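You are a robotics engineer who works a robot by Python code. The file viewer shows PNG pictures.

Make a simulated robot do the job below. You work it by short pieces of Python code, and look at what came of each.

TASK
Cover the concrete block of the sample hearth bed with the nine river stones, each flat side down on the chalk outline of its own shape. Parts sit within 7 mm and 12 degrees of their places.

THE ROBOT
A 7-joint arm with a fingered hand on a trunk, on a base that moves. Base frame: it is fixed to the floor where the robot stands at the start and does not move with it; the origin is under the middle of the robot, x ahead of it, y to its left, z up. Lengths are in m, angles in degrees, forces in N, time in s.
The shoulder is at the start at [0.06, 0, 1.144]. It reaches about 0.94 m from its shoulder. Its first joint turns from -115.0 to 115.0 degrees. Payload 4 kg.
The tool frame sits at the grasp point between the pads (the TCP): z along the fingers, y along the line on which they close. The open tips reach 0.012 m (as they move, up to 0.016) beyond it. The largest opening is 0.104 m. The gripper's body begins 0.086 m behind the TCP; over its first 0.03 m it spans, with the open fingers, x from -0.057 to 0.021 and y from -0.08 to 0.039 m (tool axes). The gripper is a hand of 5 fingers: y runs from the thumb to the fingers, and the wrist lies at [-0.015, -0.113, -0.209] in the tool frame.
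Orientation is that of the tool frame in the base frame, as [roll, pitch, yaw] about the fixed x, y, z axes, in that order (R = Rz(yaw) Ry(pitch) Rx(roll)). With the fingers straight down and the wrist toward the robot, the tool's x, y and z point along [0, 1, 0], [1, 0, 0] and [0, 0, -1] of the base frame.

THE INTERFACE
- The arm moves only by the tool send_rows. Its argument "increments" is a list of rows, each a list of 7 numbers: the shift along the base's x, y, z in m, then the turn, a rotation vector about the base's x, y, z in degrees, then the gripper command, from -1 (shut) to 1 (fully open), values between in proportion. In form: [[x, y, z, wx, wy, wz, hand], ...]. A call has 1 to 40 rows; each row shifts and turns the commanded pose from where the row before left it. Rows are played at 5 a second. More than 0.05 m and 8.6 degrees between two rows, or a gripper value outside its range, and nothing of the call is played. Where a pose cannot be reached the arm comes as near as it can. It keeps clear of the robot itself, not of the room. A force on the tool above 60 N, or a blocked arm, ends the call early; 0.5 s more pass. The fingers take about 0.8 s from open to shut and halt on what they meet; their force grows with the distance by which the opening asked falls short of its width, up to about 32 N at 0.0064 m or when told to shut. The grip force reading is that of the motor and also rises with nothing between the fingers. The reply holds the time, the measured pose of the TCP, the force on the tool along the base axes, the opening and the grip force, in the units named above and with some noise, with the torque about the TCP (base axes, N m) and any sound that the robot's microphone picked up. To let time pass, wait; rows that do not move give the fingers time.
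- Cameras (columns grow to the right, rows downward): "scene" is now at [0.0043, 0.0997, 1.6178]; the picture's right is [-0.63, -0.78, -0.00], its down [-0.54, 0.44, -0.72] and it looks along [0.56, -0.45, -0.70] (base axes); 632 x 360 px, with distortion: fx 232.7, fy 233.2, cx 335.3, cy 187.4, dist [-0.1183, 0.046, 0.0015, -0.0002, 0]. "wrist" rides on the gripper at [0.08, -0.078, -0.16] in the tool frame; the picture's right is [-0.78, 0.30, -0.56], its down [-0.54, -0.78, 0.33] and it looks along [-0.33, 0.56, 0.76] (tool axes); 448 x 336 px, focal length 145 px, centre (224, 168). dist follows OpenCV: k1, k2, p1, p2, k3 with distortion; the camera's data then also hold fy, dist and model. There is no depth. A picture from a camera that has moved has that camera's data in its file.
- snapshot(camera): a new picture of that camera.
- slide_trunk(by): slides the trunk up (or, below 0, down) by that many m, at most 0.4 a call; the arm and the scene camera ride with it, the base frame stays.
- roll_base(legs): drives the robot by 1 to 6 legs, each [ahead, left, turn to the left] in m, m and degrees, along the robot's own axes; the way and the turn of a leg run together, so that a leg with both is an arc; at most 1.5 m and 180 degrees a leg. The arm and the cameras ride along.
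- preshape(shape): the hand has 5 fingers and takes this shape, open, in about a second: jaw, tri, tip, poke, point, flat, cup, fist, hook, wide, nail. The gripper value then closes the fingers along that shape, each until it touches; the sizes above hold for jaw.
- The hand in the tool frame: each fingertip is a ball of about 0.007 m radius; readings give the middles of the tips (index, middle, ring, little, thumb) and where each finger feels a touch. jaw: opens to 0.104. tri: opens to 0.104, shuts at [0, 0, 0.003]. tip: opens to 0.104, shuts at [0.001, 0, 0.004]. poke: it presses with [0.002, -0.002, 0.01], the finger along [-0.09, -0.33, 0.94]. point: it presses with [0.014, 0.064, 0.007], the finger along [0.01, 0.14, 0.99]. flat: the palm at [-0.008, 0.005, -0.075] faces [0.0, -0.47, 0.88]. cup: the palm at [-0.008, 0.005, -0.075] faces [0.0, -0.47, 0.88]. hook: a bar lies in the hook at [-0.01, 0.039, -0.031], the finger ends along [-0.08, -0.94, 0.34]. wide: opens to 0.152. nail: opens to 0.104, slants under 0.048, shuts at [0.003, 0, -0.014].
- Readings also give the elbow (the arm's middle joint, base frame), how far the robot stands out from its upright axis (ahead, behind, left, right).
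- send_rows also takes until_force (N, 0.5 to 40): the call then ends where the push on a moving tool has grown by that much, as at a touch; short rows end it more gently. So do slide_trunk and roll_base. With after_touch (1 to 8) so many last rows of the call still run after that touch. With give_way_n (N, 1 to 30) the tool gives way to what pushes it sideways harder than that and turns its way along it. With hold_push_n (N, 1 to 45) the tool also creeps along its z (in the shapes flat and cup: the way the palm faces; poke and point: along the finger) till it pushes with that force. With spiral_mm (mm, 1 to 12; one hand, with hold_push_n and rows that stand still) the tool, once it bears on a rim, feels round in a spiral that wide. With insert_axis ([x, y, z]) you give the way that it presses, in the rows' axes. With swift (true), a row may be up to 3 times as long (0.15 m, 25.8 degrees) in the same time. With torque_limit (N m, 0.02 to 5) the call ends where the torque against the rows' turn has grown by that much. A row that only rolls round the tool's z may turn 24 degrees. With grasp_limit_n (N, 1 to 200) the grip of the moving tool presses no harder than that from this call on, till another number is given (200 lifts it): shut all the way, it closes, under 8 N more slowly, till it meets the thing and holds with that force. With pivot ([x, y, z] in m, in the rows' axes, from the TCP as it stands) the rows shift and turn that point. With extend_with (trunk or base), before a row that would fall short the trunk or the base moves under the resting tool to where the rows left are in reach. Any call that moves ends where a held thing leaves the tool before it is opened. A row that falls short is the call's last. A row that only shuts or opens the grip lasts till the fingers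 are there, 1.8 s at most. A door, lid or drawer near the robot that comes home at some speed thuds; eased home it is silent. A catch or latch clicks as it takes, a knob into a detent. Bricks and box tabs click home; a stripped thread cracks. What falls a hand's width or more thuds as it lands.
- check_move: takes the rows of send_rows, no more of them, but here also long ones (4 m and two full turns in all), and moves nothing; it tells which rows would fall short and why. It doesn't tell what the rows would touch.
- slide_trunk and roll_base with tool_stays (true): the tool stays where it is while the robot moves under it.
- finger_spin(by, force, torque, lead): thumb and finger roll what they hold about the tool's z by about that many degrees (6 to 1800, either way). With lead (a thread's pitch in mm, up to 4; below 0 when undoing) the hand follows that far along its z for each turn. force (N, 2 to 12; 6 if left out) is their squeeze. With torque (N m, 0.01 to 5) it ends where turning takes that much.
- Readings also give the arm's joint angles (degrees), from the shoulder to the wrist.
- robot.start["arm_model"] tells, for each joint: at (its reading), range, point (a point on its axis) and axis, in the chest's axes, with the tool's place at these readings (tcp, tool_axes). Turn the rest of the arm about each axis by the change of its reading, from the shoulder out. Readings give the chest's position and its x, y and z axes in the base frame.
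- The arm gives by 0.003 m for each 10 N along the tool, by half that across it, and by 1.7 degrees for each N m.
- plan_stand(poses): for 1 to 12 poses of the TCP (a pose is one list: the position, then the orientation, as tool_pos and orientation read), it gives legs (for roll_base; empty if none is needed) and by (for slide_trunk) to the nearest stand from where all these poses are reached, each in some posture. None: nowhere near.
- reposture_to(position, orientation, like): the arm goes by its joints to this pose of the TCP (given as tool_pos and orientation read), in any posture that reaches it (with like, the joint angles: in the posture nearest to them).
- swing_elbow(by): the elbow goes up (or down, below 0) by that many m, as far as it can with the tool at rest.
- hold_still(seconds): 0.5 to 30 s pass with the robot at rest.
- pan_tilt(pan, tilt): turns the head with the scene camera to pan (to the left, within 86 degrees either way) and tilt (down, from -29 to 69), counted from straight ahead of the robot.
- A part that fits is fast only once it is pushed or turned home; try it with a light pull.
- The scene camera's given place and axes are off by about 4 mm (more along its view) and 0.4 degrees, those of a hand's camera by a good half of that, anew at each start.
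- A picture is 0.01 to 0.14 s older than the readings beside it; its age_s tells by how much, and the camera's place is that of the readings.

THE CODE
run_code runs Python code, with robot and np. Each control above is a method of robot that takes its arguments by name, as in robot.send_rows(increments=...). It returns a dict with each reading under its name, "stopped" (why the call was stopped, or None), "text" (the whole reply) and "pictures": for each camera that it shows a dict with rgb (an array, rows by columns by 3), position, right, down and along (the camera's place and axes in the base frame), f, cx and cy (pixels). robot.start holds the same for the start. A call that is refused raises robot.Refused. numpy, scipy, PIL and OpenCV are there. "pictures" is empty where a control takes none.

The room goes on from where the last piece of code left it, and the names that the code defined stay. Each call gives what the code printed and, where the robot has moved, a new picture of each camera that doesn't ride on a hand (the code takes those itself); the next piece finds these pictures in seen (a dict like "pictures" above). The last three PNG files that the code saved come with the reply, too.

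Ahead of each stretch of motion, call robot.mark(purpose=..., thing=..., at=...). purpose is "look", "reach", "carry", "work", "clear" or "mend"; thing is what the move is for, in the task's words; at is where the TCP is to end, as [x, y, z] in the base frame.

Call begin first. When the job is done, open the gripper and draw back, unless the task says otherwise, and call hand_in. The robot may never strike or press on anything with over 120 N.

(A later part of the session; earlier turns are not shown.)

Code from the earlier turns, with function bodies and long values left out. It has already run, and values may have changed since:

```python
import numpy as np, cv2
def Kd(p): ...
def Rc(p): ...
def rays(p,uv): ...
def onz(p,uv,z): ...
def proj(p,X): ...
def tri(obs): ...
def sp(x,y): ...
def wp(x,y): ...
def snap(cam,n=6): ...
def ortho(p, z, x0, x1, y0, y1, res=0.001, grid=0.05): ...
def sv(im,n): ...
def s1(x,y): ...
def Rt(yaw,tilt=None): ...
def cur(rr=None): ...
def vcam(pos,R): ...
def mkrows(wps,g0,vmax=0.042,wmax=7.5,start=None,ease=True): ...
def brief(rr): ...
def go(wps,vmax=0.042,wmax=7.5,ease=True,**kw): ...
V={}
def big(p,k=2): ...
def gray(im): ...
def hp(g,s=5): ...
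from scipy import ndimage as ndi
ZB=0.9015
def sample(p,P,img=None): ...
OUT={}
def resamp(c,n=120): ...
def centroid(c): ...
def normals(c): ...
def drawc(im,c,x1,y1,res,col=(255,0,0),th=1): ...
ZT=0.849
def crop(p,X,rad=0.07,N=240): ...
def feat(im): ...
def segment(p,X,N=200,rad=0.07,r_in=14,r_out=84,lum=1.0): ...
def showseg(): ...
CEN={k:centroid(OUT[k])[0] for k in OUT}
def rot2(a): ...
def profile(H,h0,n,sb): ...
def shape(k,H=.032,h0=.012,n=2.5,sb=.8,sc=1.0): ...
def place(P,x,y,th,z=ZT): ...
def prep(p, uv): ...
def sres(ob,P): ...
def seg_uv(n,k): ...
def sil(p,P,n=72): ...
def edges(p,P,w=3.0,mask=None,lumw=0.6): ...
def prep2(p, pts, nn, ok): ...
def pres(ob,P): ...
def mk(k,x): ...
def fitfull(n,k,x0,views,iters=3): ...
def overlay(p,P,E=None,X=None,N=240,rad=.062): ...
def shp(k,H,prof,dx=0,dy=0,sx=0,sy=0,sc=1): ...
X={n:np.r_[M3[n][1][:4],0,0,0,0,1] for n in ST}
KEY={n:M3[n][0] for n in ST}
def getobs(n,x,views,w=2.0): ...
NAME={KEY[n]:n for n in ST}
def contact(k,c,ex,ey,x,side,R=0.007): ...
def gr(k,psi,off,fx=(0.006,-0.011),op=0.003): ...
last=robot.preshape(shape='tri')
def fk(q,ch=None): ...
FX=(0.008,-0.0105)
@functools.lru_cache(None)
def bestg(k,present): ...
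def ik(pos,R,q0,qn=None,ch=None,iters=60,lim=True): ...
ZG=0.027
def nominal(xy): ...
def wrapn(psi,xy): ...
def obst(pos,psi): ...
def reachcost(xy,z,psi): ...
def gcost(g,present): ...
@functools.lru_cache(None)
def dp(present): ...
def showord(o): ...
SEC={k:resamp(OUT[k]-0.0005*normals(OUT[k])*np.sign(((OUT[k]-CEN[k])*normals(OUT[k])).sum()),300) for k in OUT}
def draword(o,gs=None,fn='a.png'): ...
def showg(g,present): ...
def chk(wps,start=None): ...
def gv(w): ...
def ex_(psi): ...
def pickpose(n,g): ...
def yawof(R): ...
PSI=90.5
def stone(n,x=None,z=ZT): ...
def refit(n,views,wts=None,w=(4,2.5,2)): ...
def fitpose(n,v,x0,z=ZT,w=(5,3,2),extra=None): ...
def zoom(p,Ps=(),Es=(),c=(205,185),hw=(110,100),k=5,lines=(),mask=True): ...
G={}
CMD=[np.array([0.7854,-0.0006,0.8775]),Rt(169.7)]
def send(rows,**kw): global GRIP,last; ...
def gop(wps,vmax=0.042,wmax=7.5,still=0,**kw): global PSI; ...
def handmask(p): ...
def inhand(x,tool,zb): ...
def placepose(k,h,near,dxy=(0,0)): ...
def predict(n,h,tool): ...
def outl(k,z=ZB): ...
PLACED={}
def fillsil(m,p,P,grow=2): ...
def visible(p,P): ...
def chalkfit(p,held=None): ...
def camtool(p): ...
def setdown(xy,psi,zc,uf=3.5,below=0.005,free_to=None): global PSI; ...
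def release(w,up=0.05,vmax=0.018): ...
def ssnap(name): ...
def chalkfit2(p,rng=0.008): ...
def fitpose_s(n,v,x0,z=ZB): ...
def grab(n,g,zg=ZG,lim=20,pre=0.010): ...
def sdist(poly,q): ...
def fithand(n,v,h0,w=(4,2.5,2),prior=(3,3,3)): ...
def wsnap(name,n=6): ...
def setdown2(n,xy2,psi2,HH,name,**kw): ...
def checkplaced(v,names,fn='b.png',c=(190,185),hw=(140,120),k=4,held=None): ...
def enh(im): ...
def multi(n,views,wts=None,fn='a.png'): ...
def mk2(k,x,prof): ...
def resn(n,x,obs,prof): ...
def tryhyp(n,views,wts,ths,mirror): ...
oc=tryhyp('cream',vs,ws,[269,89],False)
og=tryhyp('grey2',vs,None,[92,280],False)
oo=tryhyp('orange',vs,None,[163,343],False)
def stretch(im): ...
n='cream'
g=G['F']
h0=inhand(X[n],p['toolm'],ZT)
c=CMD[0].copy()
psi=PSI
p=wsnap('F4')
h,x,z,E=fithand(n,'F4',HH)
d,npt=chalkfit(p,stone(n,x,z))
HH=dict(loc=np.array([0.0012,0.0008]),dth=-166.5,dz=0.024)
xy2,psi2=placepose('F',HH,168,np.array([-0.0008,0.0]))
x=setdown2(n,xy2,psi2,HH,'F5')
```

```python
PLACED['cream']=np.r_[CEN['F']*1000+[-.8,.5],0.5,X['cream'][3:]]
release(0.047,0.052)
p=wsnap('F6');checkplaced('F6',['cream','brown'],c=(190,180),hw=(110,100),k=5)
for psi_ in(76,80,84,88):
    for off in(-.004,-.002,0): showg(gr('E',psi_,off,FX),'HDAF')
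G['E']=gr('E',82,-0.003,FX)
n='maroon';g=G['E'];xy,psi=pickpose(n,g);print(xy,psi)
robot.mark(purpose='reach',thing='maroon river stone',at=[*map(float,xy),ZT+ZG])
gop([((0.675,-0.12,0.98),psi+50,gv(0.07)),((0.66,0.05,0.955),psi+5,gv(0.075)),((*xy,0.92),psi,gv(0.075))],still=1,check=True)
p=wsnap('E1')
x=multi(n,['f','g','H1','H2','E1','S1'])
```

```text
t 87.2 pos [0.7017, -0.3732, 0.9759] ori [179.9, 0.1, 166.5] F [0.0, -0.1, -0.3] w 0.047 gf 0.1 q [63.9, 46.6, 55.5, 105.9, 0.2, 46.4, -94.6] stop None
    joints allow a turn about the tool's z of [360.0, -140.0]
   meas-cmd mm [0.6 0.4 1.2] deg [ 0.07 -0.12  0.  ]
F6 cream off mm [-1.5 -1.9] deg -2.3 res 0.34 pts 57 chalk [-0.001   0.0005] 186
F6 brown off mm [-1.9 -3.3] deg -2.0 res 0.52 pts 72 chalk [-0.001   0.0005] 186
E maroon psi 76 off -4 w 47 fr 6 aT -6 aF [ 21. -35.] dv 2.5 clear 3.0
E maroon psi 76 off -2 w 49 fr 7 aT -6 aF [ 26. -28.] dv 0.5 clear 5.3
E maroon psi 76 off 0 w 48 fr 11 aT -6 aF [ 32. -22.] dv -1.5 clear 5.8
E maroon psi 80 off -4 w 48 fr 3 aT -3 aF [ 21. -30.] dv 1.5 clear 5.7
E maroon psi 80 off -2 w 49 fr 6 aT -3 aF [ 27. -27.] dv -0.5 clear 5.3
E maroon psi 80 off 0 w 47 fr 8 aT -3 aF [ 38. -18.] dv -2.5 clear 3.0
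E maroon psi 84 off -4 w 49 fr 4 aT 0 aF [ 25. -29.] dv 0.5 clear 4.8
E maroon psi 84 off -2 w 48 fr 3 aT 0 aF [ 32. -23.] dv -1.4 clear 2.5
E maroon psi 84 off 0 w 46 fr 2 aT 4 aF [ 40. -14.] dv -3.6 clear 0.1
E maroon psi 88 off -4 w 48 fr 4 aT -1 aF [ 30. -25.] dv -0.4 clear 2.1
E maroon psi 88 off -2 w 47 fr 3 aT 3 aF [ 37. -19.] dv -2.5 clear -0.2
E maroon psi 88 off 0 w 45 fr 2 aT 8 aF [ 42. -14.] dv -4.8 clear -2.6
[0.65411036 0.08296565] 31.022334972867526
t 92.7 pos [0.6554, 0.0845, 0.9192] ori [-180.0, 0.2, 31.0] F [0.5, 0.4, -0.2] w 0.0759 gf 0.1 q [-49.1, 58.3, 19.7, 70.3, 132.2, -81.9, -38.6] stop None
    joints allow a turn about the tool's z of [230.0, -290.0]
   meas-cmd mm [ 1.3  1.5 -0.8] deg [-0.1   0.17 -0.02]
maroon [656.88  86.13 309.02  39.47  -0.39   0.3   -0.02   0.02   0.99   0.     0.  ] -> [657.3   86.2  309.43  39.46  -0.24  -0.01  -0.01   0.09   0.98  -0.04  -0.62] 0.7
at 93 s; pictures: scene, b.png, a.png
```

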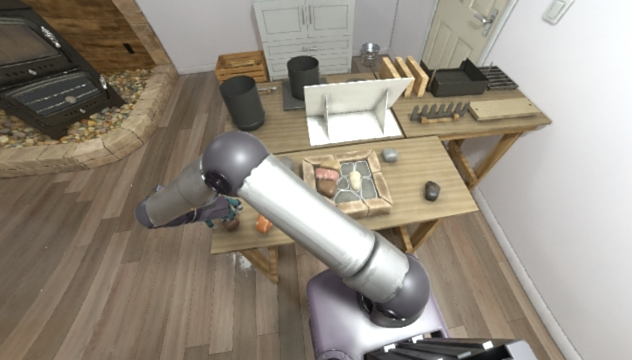

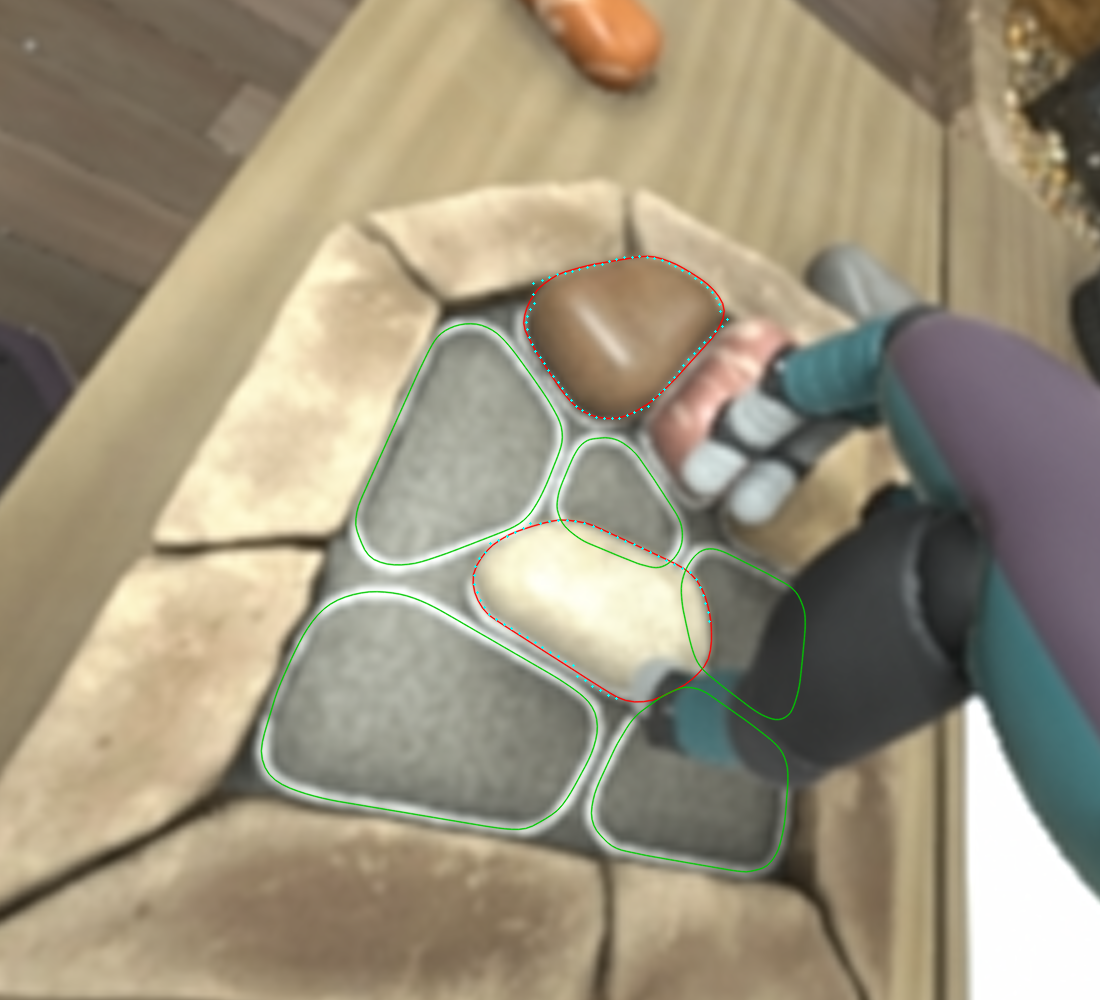

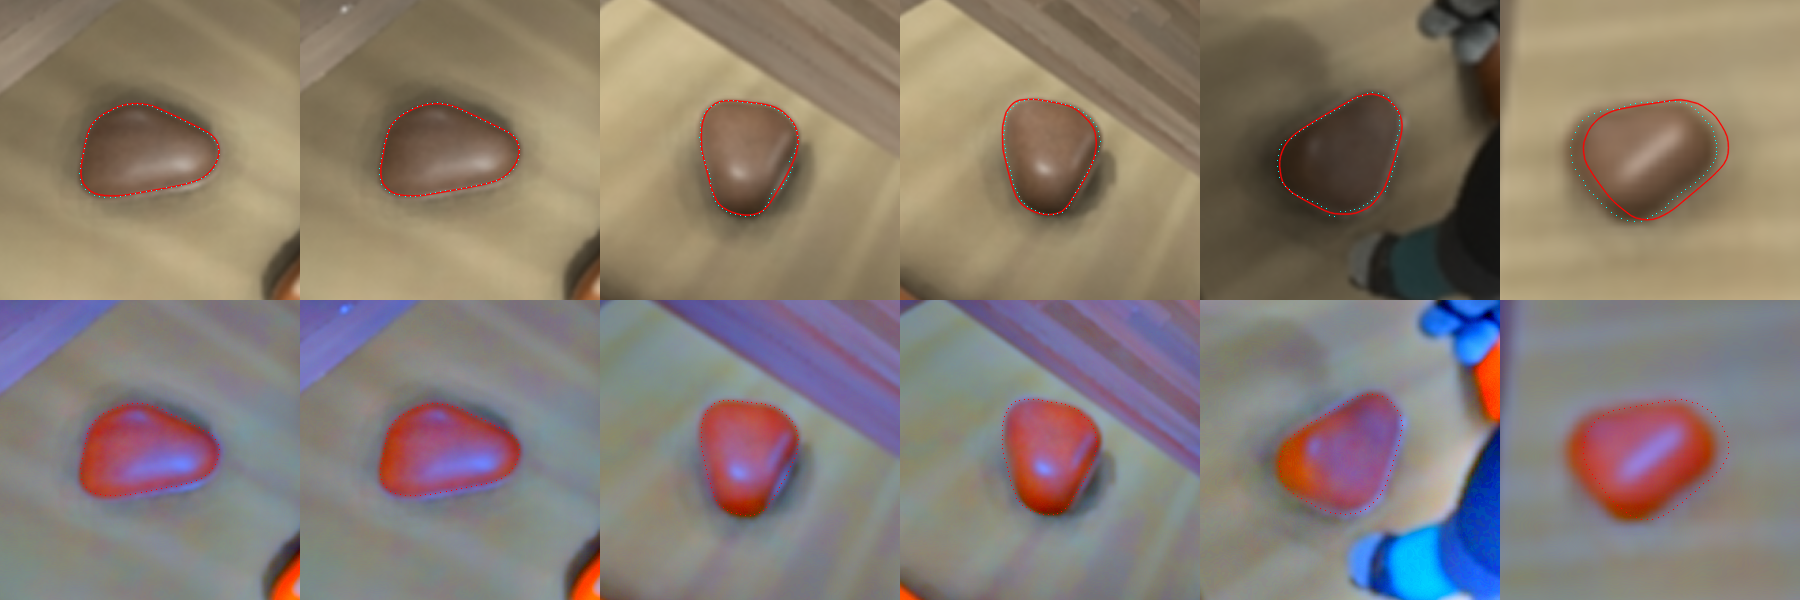

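```python
PLACED['cream'][:3]=[*(CEN['F']*1000+[-1.2,-0.7]),-1]
X[n]=x.copy();G['E']=g=gr('E',81,-0.003,FX)
grab(n,g,zg=0.026,pre=0.012);HELD=n
p=wsnap('E3');print(last['fingertips'])
h0=inhand(X[n],p['toolm'],ZT);print(h0)
HH,x,z,E=fithand(n,'E3',h0)
sv(zoom(p,[stone(n,x,z)],[E],hw=(70,70),k=6,mask=False),'a.png')
```

```text
t 96.1 pos [0.6545, 0.0848, 0.8752] ori [-180.0, 0.3, 30.5] F [0.7, 0.2, 0.4] w 0.0413 gf 20.3 q [-50.2, 63.2, 17.9, 68.9, 132.1, -78.8, -36.6] stop None
    mean force [-0.2, -0.19, -0.12]
    touch [[0.0061, 0.0245, 0.0047], [-0.0083, 0.0253, 0.0033], None, None, [0.0003, -0.0256, 0.0021]]
    joints allow a turn about the tool's z of [230.0, -300.0]
   meas-cmd mm [0.  1.7 0.2] deg [-0.15  0.26  0.07]
[[0.0085, 0.0289, 0.0041], [-0.01, 0.0292, 0.0039], [-0.025, -0.0065, -0.0637], [-0.0361, -0.0064, -0.0677], [0.0009, -0.0297, 0.0034]]
{'loc': array([0.00334479, 0.00009069]), 'dth': np.float64(278.9504496867861), 'dz': np.float64(0.02615775609739912)}
inhand E3 [3.2 1.8] -82.7 give 0.8 touch res [-0.2  0.8 -0. ] edge 0.27
at 96 s; pictures: scene, a.png
```

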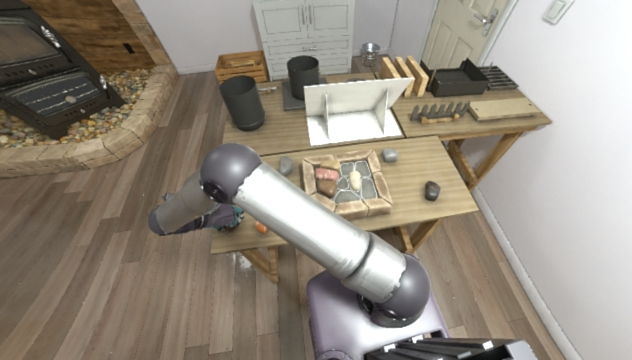

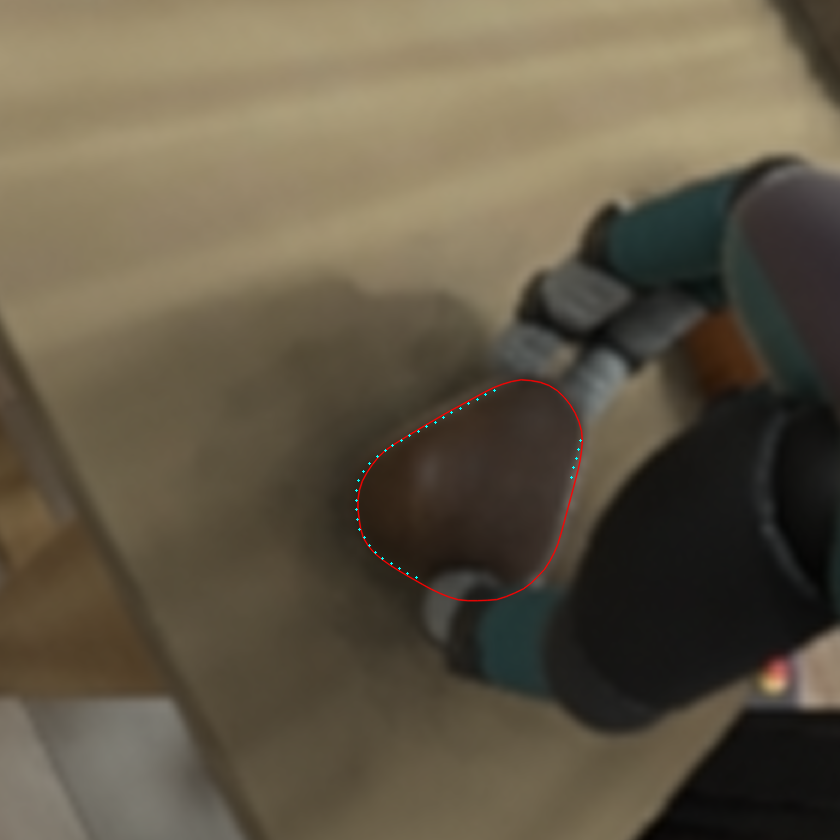

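```python
HH['dth']=-81.8;HH['loc']=np.array([0.0032,0.0013])
xy2,psi2=placepose('E',HH,82);print(xy2,psi2)
robot.mark(purpose='carry',thing='maroon river stone',at=[*map(float,xy2),ZB+HH['dz']])
c=CMD[0].copy();psi=PSI
gop([((c[0],c[1],0.90),psi,None),((0.657,0.06,0.94),psi+3,None),((0.68,-0.12,0.988),psi+25,None),((*xy2,0.984),psi2,None)],vmax=0.038,still=1,check=True)
p=wsnap('E4');h,x,z,E=fithand(n,'E4',HH);d,npt=chalkfit(p,stone(n,x,z));print(d,npt)
checkplaced('E4',['pink','brown','tan'],held=stone(n,x,z),c=(170,170),hw=(130,110),k=4)
sv(zoom(p,[stone(n,x,z)],[E],hw=(70,70),k=6,mask=False),'a.png')
```

```text
[ 0.70627126 -0.33541764] 81.80000000000001
t 99.7 pos [0.7062, -0.3342, 0.9839] ori [-179.9, 0.1, 81.7] F [1.0, 0.5, -1.1] w 0.0409 gf 19.7 q [8.5, 16.3, 7.4, 130.2, 60.8, -6.6, -56.5] stop None
    touch [[0.0069, 0.0264, 0.0038], [-0.0076, 0.0247, 0.0042], None, None, [0.0006, -0.0253, 0.0036]]
    joints allow a turn about the tool's z of [340.0, -230.0]
   meas-cmd mm [-0.1  1.2 -0.1] deg [-0.08  0.11 -0.1 ]
inhand E4 [3.4 1.6] -82.0 give 0.7 touch res [ 1.9 -0.4  0. ] edge 0.14
[0.00025 0.00075] 98
E4 pink off mm [1.2 1. ] deg 0.6 res 0.22 pts 55 chalk [0.00025 0.00075] 98
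E4 brown off mm [-1.3 -1.1] deg 1.6 res 0.34 pts 72 chalk [0.00025 0.00075] 98
E4 tan off mm [-3.5  1.2] deg -1.0 res 0.39 pts 43 chalk [0.00025 0.00075] 98
at 100 s; pictures: scene, b.png, a.png
```

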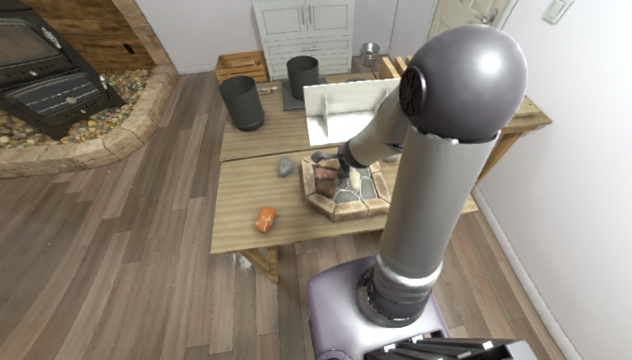

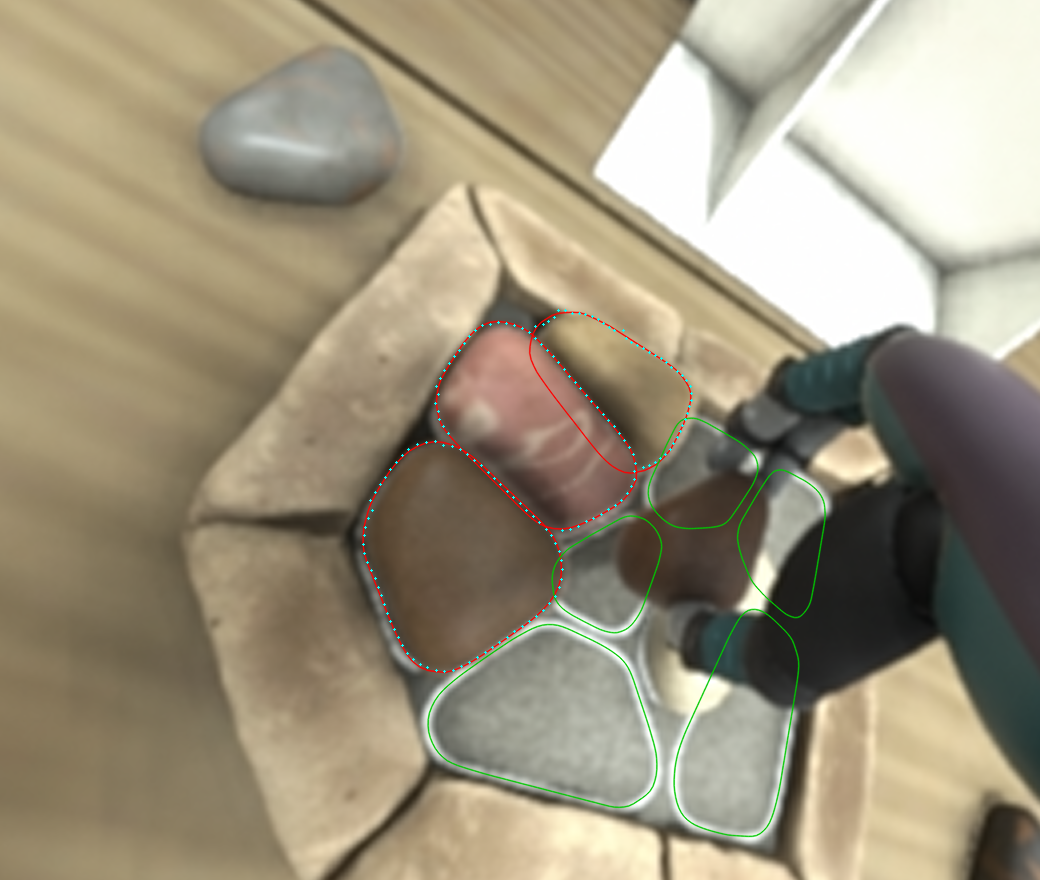

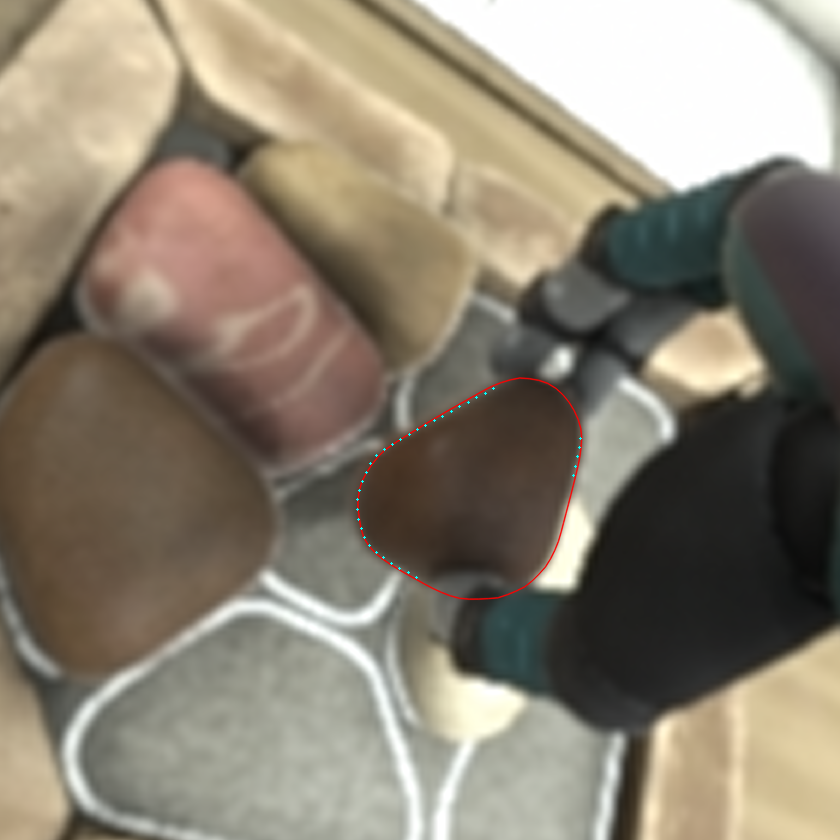

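```python
HH=dict(loc=np.array([0.0033,0.0015]),dth=-81.9,dz=0.026)
xy2,psi2=placepose('E',HH,82,np.array([0.0,-0.0012]));print(xy2,psi2)
x=setdown2(n,xy2,psi2,HH,'E5')
```

```text
[ 0.70646103 -0.33674337] 81.89999999999998
t 103.9 pos [0.7054, -0.3375, 0.9253] ori [-179.9, 0.0, 81.7] F [0.5, -0.3, 0.1] w 0.0409 gf 20.2 q [23.5, 29.5, 23.7, 130.8, 39.0, -20.3, -39.7] stop stopped in row 17: the force on the tool changed by as much as was asked; the commanded pose now lies on the row's line, as far along as the tool got
    touch [[0.0071, 0.0263, 0.004], [-0.0061, 0.0257, 0.0061], None, None, [0.001, -0.0249, 0.0032]]
    joints allow a turn about the tool's z of [340.0, -230.0]
    stopped in row 17 the force on the tool changed by as much as was asked; the commanded pose now lies on the row's line, as far along as the tool got
   meas-cmd mm [0. 0. 0.] deg [0. 0. 0.]
z above expected mm -2.2 xy err [-1.1 -0.8]
inhand E5 [2.8 1.1] -80.3 give 0.8 touch res [ 1.3 -0.9  0.2] edge 0.24
stone-outline mm [ 0.4 -4.2] 1.5 [-0.0005   0.00175] 46
at 104 s; pictures: scene, a.png
```

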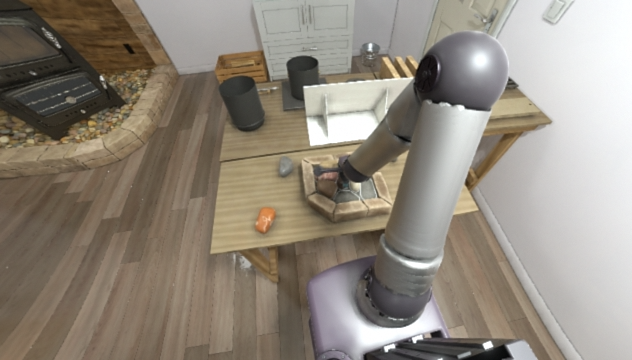

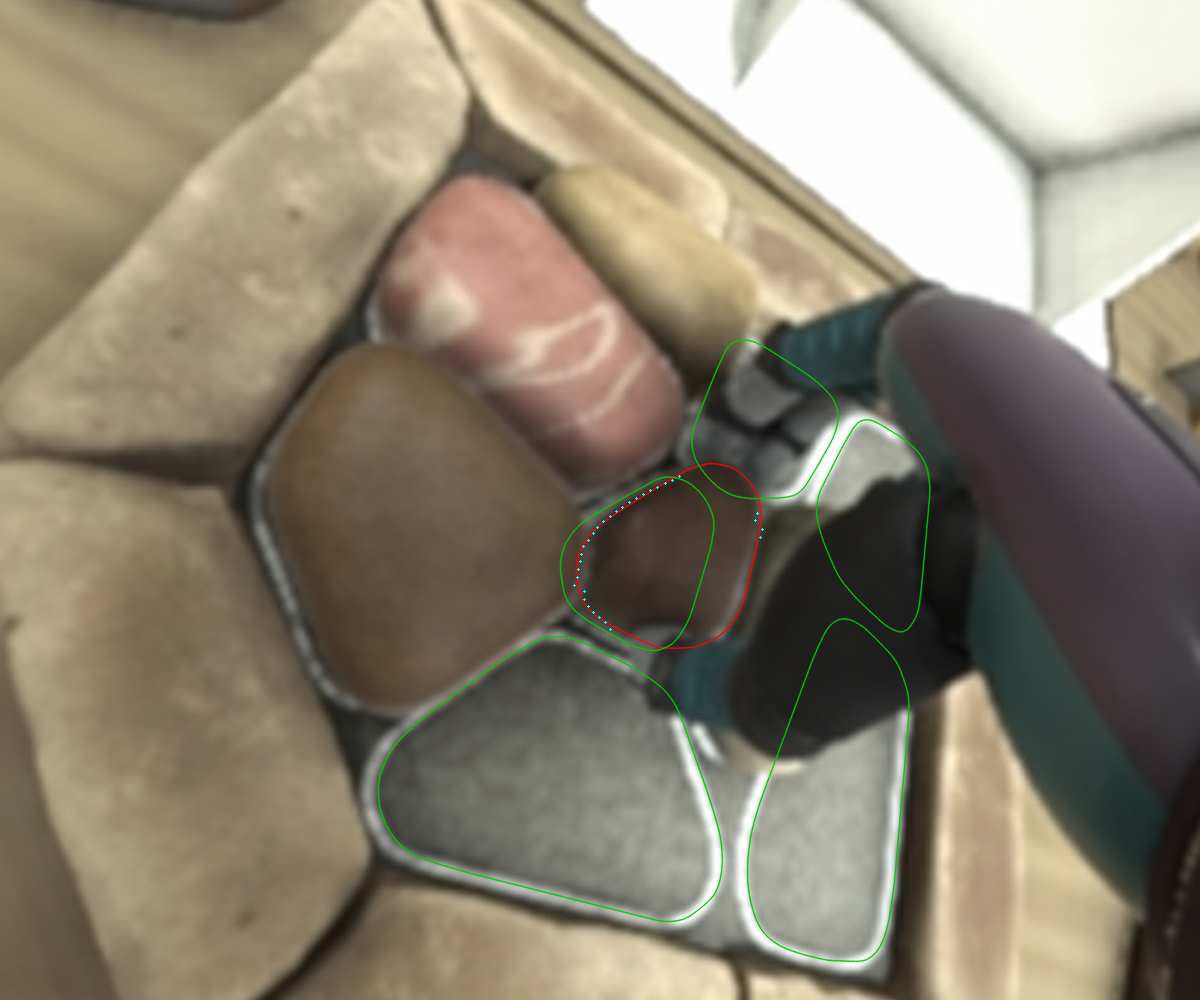

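```python
send([[0,0.0022,0.0008,0,0,0,-1],[0,0,0,0,0,0,-1]])
PLACED['maroon']=np.r_[CEN['E']*1000+[0,-1],0.5,X['maroon'][3:]]
release(0.056,0.05)
p=wsnap('E6');checkplaced('E6',['maroon','pink','brown'],c=(190,180),hw=(110,100),k=5)
def secnow(nm):
    k=KEY[nm];x=PLACED[nm];return resamp((SEC0[k]-CEN[k])@rot2(x[2]).T+x[:2]/1000,300)
SEC0={k:v.copy() for k,v in SEC.items()}
for nm in PLACED: SEC[KEY[nm]]=secnow(nm)
for psi_ in(176,180,184,188):
    for off in(.008,.010,.012,.014,.016):
        g=gr('I',psi_,off,FX)
        if g: showg(g,'HDAFE')
```

```text
t 104.6 pos [0.7071, -0.3336, 0.9268] ori [-179.9, 0.1, 81.9] F [0.4, -0.6, -0.9] w 0.0409 gf 19.8 q [22.6, 29.3, 23.4, 130.7, 39.9, -20.1, -40.0] stop None
    touch [[0.0069, 0.026, 0.0041], [-0.0069, 0.0258, 0.0055], None, None, [0.001, -0.0255, 0.0028]]
    joints allow a turn about the tool's z of [340.0, -230.0]
   meas-cmd mm [0.6 0.9 0.7] deg [-0.08  0.11 -0.  ]
t 106.8 pos [0.7049, -0.3339, 0.9754] ori [-179.9, 0.1, 81.7] F [0.2, -0.2, 0.3] w 0.0565 gf 0.0 q [11.7, 17.8, 11.0, 130.4, 55.3, -8.5, -51.4] stop None
    joints allow a turn about the tool's z of [340.0, -230.0]
   meas-cmd mm [-1.6  0.6 -0.7] deg [-0.08  0.11 -0.2 ]
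E6 maroon off mm [-0.7 -0. ] deg -0.3 res 0.37 pts 51 chalk [-0.00025  0.00225] 62
E6 pink off mm [0.6 0.1] deg 1.3 res 0.13 pts 54 chalk [-0.00025  0.00225] 62
E6 brown off mm [-1.2 -1.1] deg 1.9 res 0.24 pts 72 chalk [-0.00025  0.00225] 62
I grey psi 176 off 8 w 87 fr 9 aT -8 aF [ 27. -29.] dv 1.5 clear -8.0
I grey psi 176 off 10 w 88 fr 7 aT -4 aF [ 33. -23.] dv -0.6 clear -6.3
I grey psi 176 off 12 w 86 fr 4 aT 6 aF [ 40. -18.] dv -2.8 clear -4.5
I grey psi 176 off 14 w 85 fr 6 aT 9 aF [ 42. -14.] dv -5.1 clear -2.6
I grey psi 176 off 16 w 82 fr 17 aT 20 aF [ 47. -10.] dv -7.6 clear -0.6
I grey psi 180 off 8 w 87 fr 17 aT -15 aF [ 29. -27.] dv -0.8 clear -4.8
I grey psi 180 off 10 w 86 fr 8 aT -5 aF [ 36. -22.] dv -3.0 clear -2.8
I grey psi 180 off 12 w 84 fr 6 aT -1 aF [ 45. -11.] dv -5.3 clear -0.8
I grey psi 180 off 14 w 82 fr 8 aT 2 aF [50. -7.] dv -7.8 clear 1.2
I grey psi 180 off 16 w 79 fr 12 aT 6 aF [58. -4.] dv -10.7 clear 3.2
I grey psi 184 off 8 w 84 fr 19 aT -16 aF [ 40. -19.] dv -3.3 clear -1.1
I grey psi 184 off 10 w 83 fr 15 aT -12 aF [ 42. -15.] dv -5.5 clear 1.0
I grey psi 184 off 12 w 81 fr 13 aT -8 aF [ 53. -11.] dv -8.0 clear 3.0
I grey psi 184 off 14 w 79 fr 15 aT -4 aF [55. -1.] dv -10.8 clear 5.0
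I grey psi 184 off 16 w 75 fr 21 aT -1 aF [71.  3.] dv -14.6 clear 7.0
I grey psi 188 off 8 w 80 fr 26 aT -23 aF [ 39. -11.] dv -5.7 clear 2.8
I grey psi 188 off 10 w 79 fr 23 aT -18 aF [50. -8.] dv -8.1 clear 4.8
I grey psi 188 off 12 w 77 fr 21 aT -14 aF [58.  2.] dv -10.9 clear 6.8
I grey psi 188 off 14 w 73 fr 24 aT -10 aF [68.  6.] dv -14.7 clear 8.8
I grey psi 188 off 16 w 67 fr 33 aT -6 aF [70. 16.] dv -21.2 clear 10.7
at 107 s; pictures: scene, b.png
```

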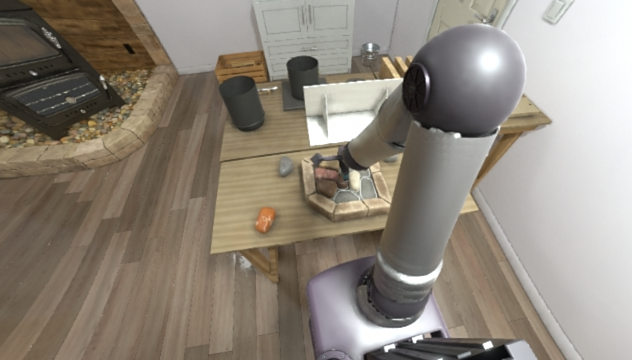

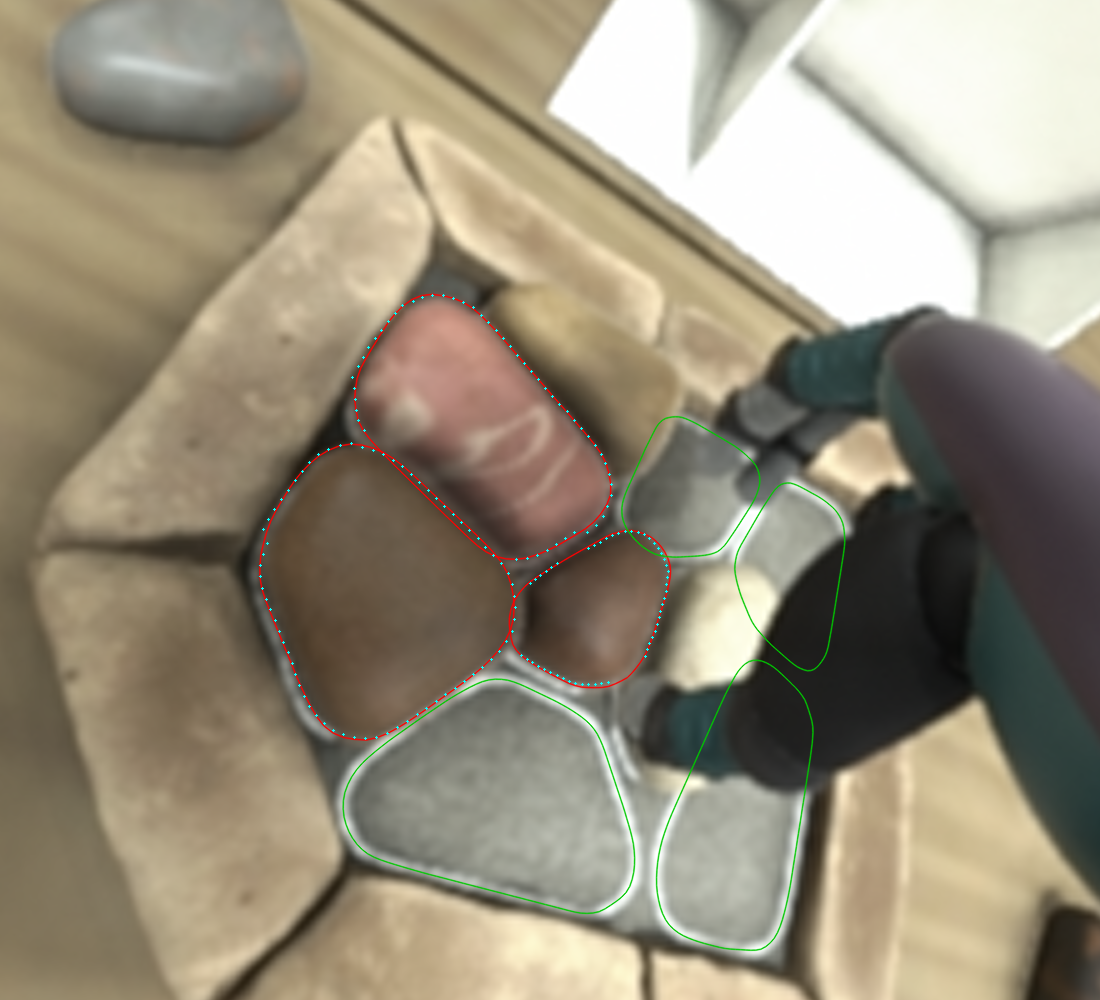

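```python
PLACED['brown'][:3]=[*(CEN['H']*1000+[-1.1,-1.3]),0];PLACED['maroon'][:3]=[*(CEN['E']*1000+[-.5,0]),0];PLACED['pink'][:3]=[*(CEN['D']*1000+[0,.3]),-.3]
for nm in PLACED: SEC[KEY[nm]]=secnow(nm)
n='grey';X[n][4:8]=0
X[n]=multi(n,['d','e','E4','A4','A6','E6'],fn='b.png')
G['I']=g=gr('I',182,0.0115,FX);showg(g,'HDAFE')
xy,psi=pickpose(n,g);print(xy,psi)
robot.mark(purpose='reach',thing='long grey river stone',at=[*map(float,xy),ZT+ZG])
gop([((0.79,-0.215,0.978),psi,1),((0.85,-0.14,0.955),psi,1),((*xy,0.925),psi,1)],still=1,check=True)
p=wsnap('I1')
x=multi(n,['d','e','E4','A4','A6','I1'],[1,1,1,1,1,1.5])
```

```text
grey [ 863.22 -138.9   261.01   41.8     0.      0.      0.      0.      1.      0.      0.  ] -> [ 864.61 -138.74  262.88   43.62   -4.79   -0.06    0.     -0.02    1.02    0.07    0.29] 1.01
I grey psi 182 off 12 w 83 fr 11 aT -6 aF [43. -9.] dv -6.0 clear 0.5
[ 0.8625034  -0.12800648] 84.88222081368986
t 109.0 pos [0.8623, -0.1279, 0.9252] ori [-179.9, 0.1, 85.0] F [-0.7, 0.1, 0.7] w 0.0971 gf 0.0 q [-16.8, 46.0, 8.9, 91.9, 108.7, -22.9, -90.9] stop None
    joints allow a turn about the tool's z of [120.0, -50.0]
   meas-cmd mm [-0.2  0.1  0.2] deg [-0.09  0.11  0.12]
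grey [ 864.61 -138.74  262.88   43.62   -4.79   -0.06    0.     -0.02    1.02    0.07    0.29] -> [ 865.85 -137.86  265.72   44.59   -0.97   -1.15   -0.02   -0.09    1.05    0.13    0.22] 1.21
at 109 s; pictures: scene, b.png, a.png
```

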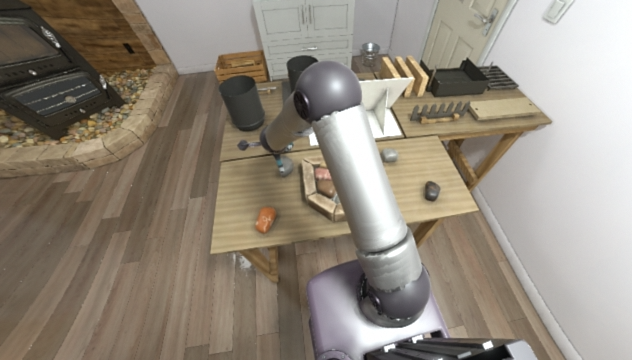

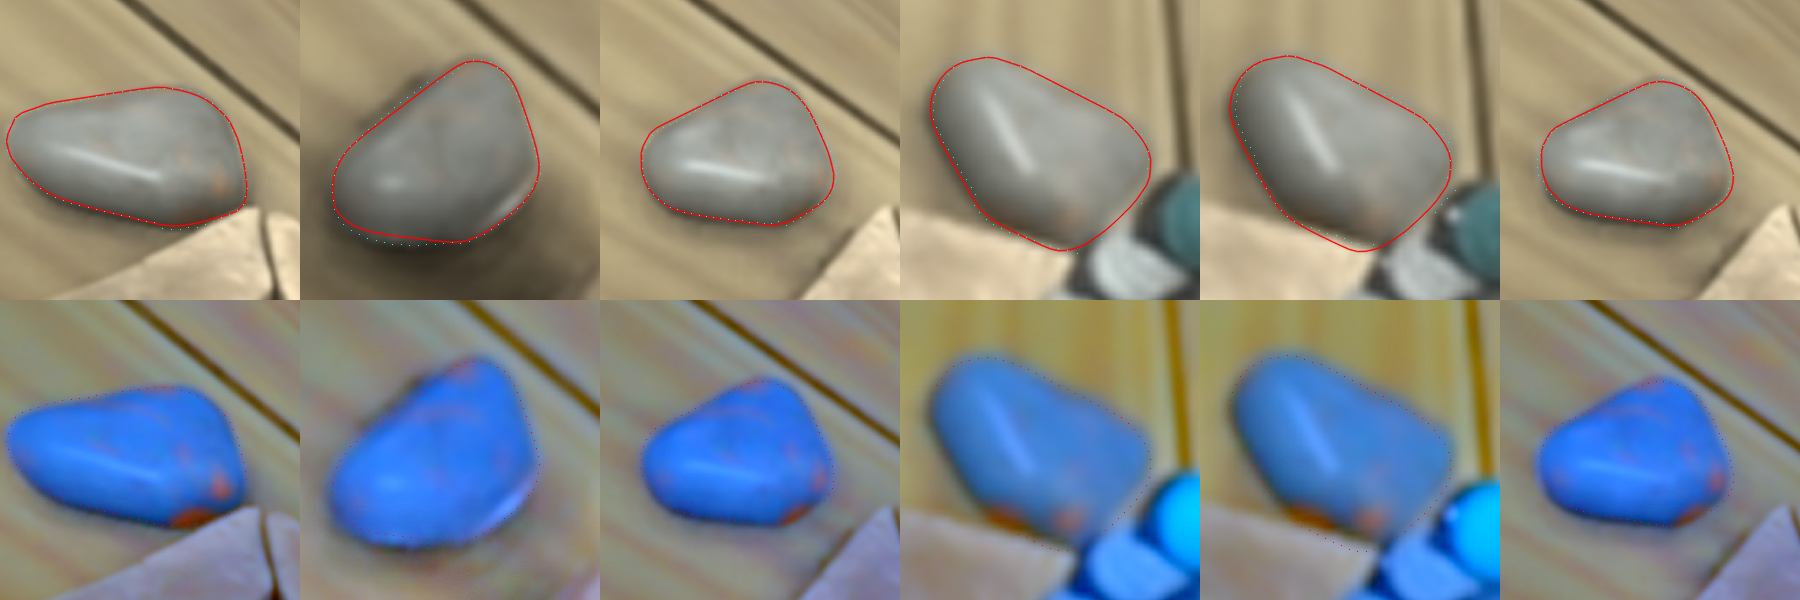

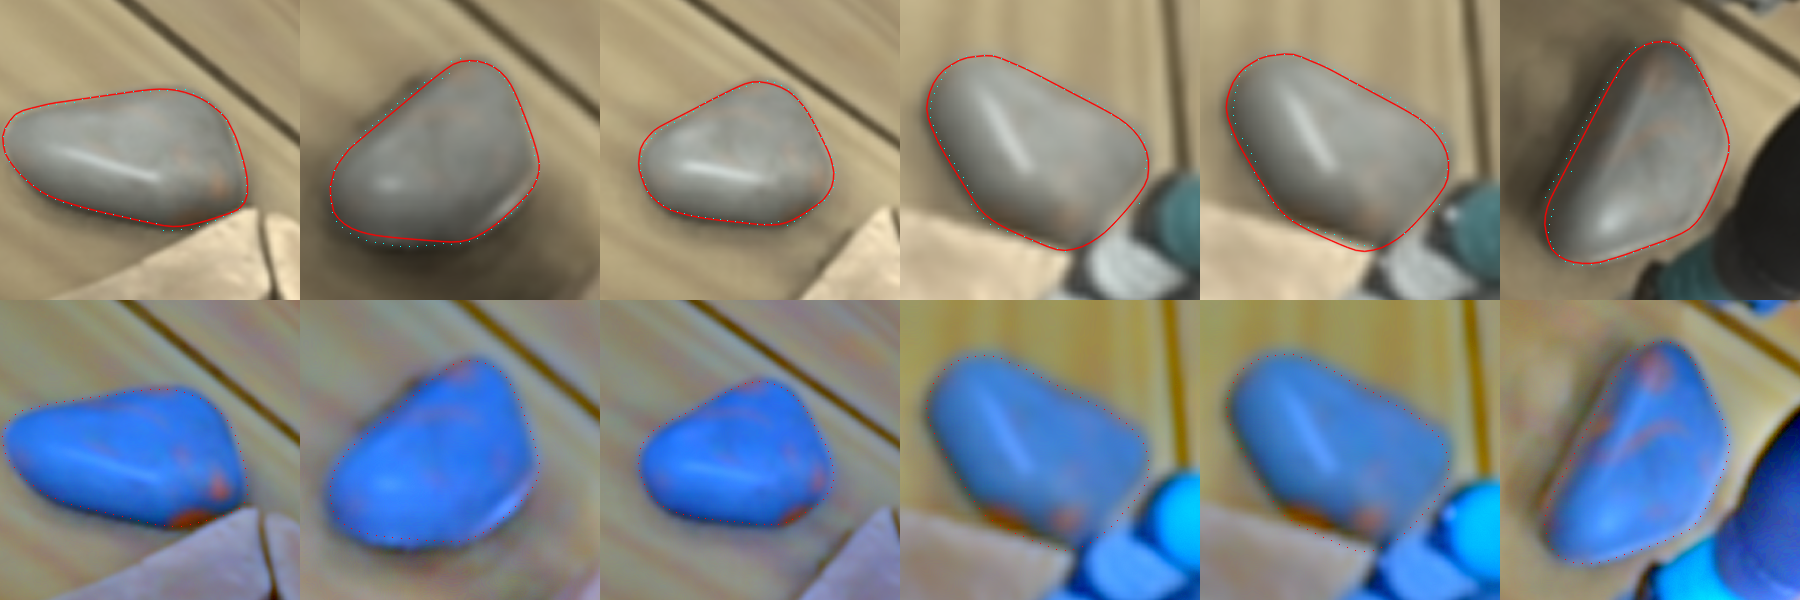

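```python
def retrace(k,views):
    c=OUT[k];nn=normals(c)*np.sign(((c-CEN[k])*normals(c)).sum());t=np.arange(-.003,.00301,.0001);acc=[]
    for v in views:
        p=V[v];d,npt=chalkfit(p) if v not in DCH else (DCH[v],0)
        Q=c[:,None]+t[None,:,None]*nn[:,None]+d
        pr=sample(p,np.c_[Q.reshape(-1,2),np.full(Q.shape[0]*Q.shape[1],ZB)]).reshape(Q.shape[:2])
        pr=ndi.gaussian_filter1d(pr,1.0,axis=0,mode='wrap')*np.exp(-.5*(t/.006)**2)
        acc.append(t[pr.argmax(1)])
    return np.array(acc),nn
keepP=dict(PLACED)
DCH={}
for v,pl in (('H4',[]),('H5',['brown']),('H6',['brown']),('A4',['brown','pink','tan']),('A6',['brown','pink','tan']),('d',[])):
    PLACED={k_:keepP[k_] for k_ in pl};DCH[v]=chalkfit(V[v])[0]
PLACED=keepP
ims=[]
for v in('H5','A6','F6','E6'):
    d=DCH.get(v,chalkfit(V[v])[0]);im=ortho(V[v],ZB,0.60,0.70,-0.39,-0.27,0.00028,0).copy();drawc(im,OUT['I']+d,0.70,-0.27,0.00028);ims.append(im)
acc,nn=retrace('I',['H4','H5','H6','A4','A6']);print((np.median(acc,0)*1000).round(1)[::3])
p=V['I1'];x1,E,e=fitpose(n,'I1',x);print(x1[:3],e)
im=ortho(p,ZT+0.018,0.80,0.93,-0.195,-0.085,0.00028,0).copy();drawc(im,(OUT['I']-CEN['I'])@rot2(x1[2]).T+x1[:2]/1000,0.93,-0.085,0.00028)
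sv(np.hstack(ims),'b.png');sv(cv2.resize(im,None,fx=2,fy=2),'a.png')
```

```text
[ 0.1  0.2  0.1  1.2  0.9  0.5  0.4  0.2  0.3  0.3  0.6  0.2  0.2  0.1 -0.  -0.  -0.1 -0.1 -0.   0.2  0.1 -0.   0.1 -0.  -0.  -0.   0.2  0.2  0.2  0.2  0.2
  0.2  0.3  0.5  0.5  0.4  0.3  0.1  0.4  0.2]
[ 865.20370766 -136.68037679  265.62767621] 0.4463007396168228
at 109 s; pictures: b.png, a.png
```

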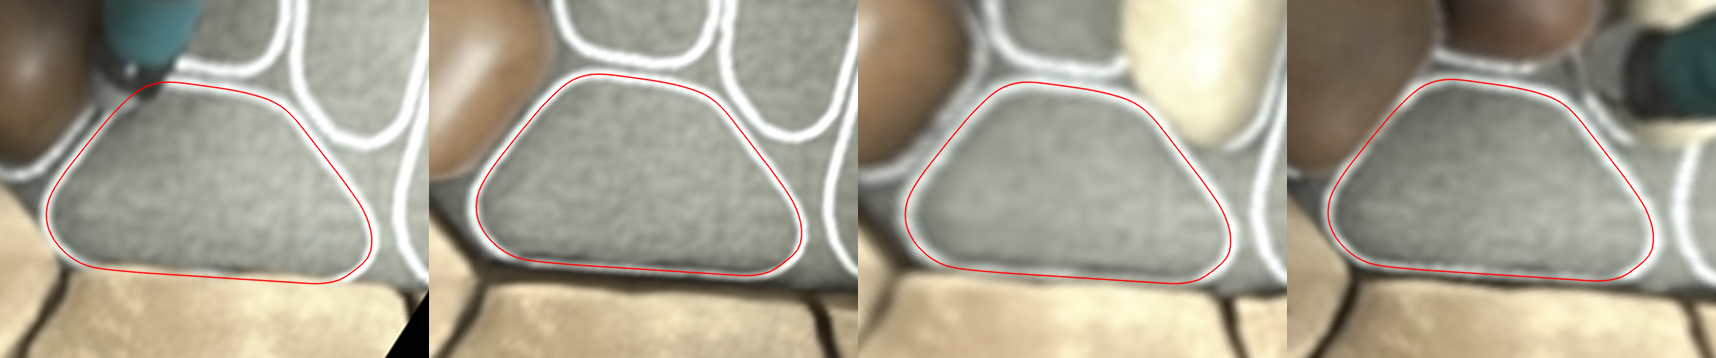

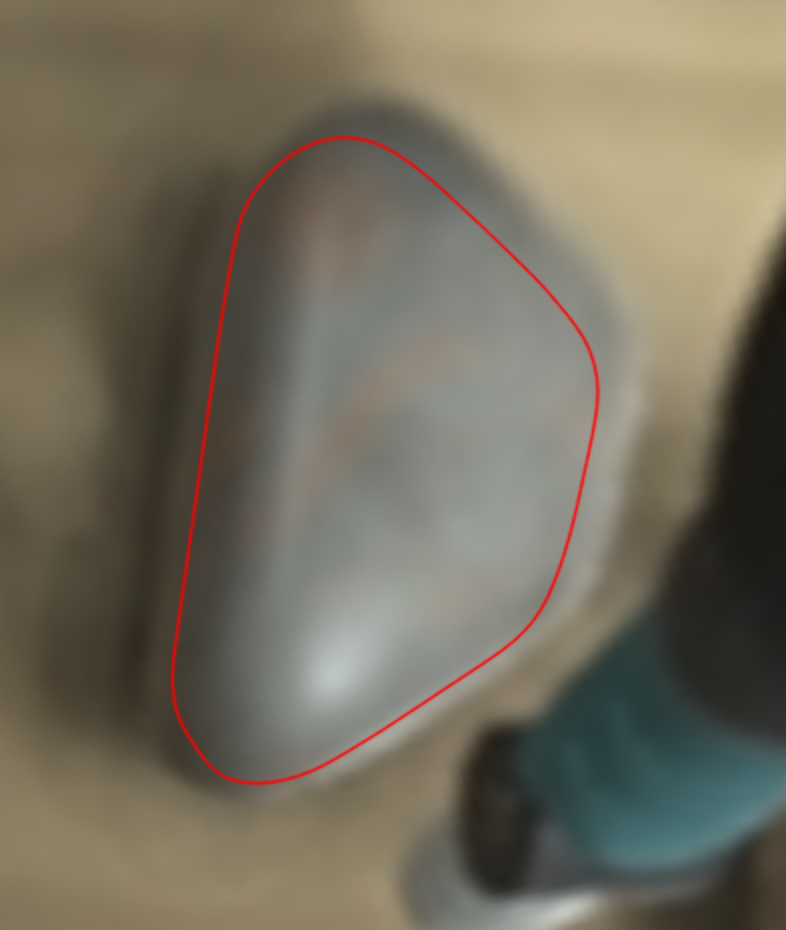

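```python
X[n]=x.copy();X[n][:3]=[865.3,-137.5,265.0];X[n][8]=1.03
grab(n,g,zg=0.0275,pre=0.014);HELD=n
p=wsnap('I3');print(last['fingertips'])
h0=inhand(X[n],p['toolm'],ZT);print(h0)
HH,x,z,E=fithand(n,'I3',h0)
sv(zoom(p,[stone(n,x,z)],[E],hw=(70,70),k=6,mask=False),'a.png')
```

```text
t 114.0 pos [0.8622, -0.1245, 0.8746] ori [179.9, 0.4, 87.2] F [-1.4, 0.4, 2.0] w 0.0874 gf 20.1 q [-22.5, 51.9, 0.7, 91.1, 99.5, -16.2, -79.1] stop None
    mean force [0.06, 0.15, -0.03]
    touch [[0.0053, 0.0432, 0.0056], [-0.0088, 0.0483, 0.004], None, None, [0.0007, -0.0423, 0.0047]]
    joints allow a turn about the tool's z of [130.0, -160.0]
   meas-cmd mm [-0.6  2.4 -1.9] deg [-0.4  -0.08  0.2 ]
[[0.0103, 0.0462, 0.0054], [-0.0098, 0.0534, 0.0039], [-0.0257, -0.0064, -0.06], [-0.0362, -0.0081, -0.0663], [0.0003, -0.0468, 0.0041]]
{'loc': array([-0.01210429, -0.00367119]), 'dth': np.float64(177.89731312081688), 'dz': np.float64(0.025822388492824255)}
inhand I3 [-9.8 -2.7] 177.3 give -0.3 touch res [-0.5  0.1  0.1] edge 0.2
at 114 s; pictures: scene, a.png
```

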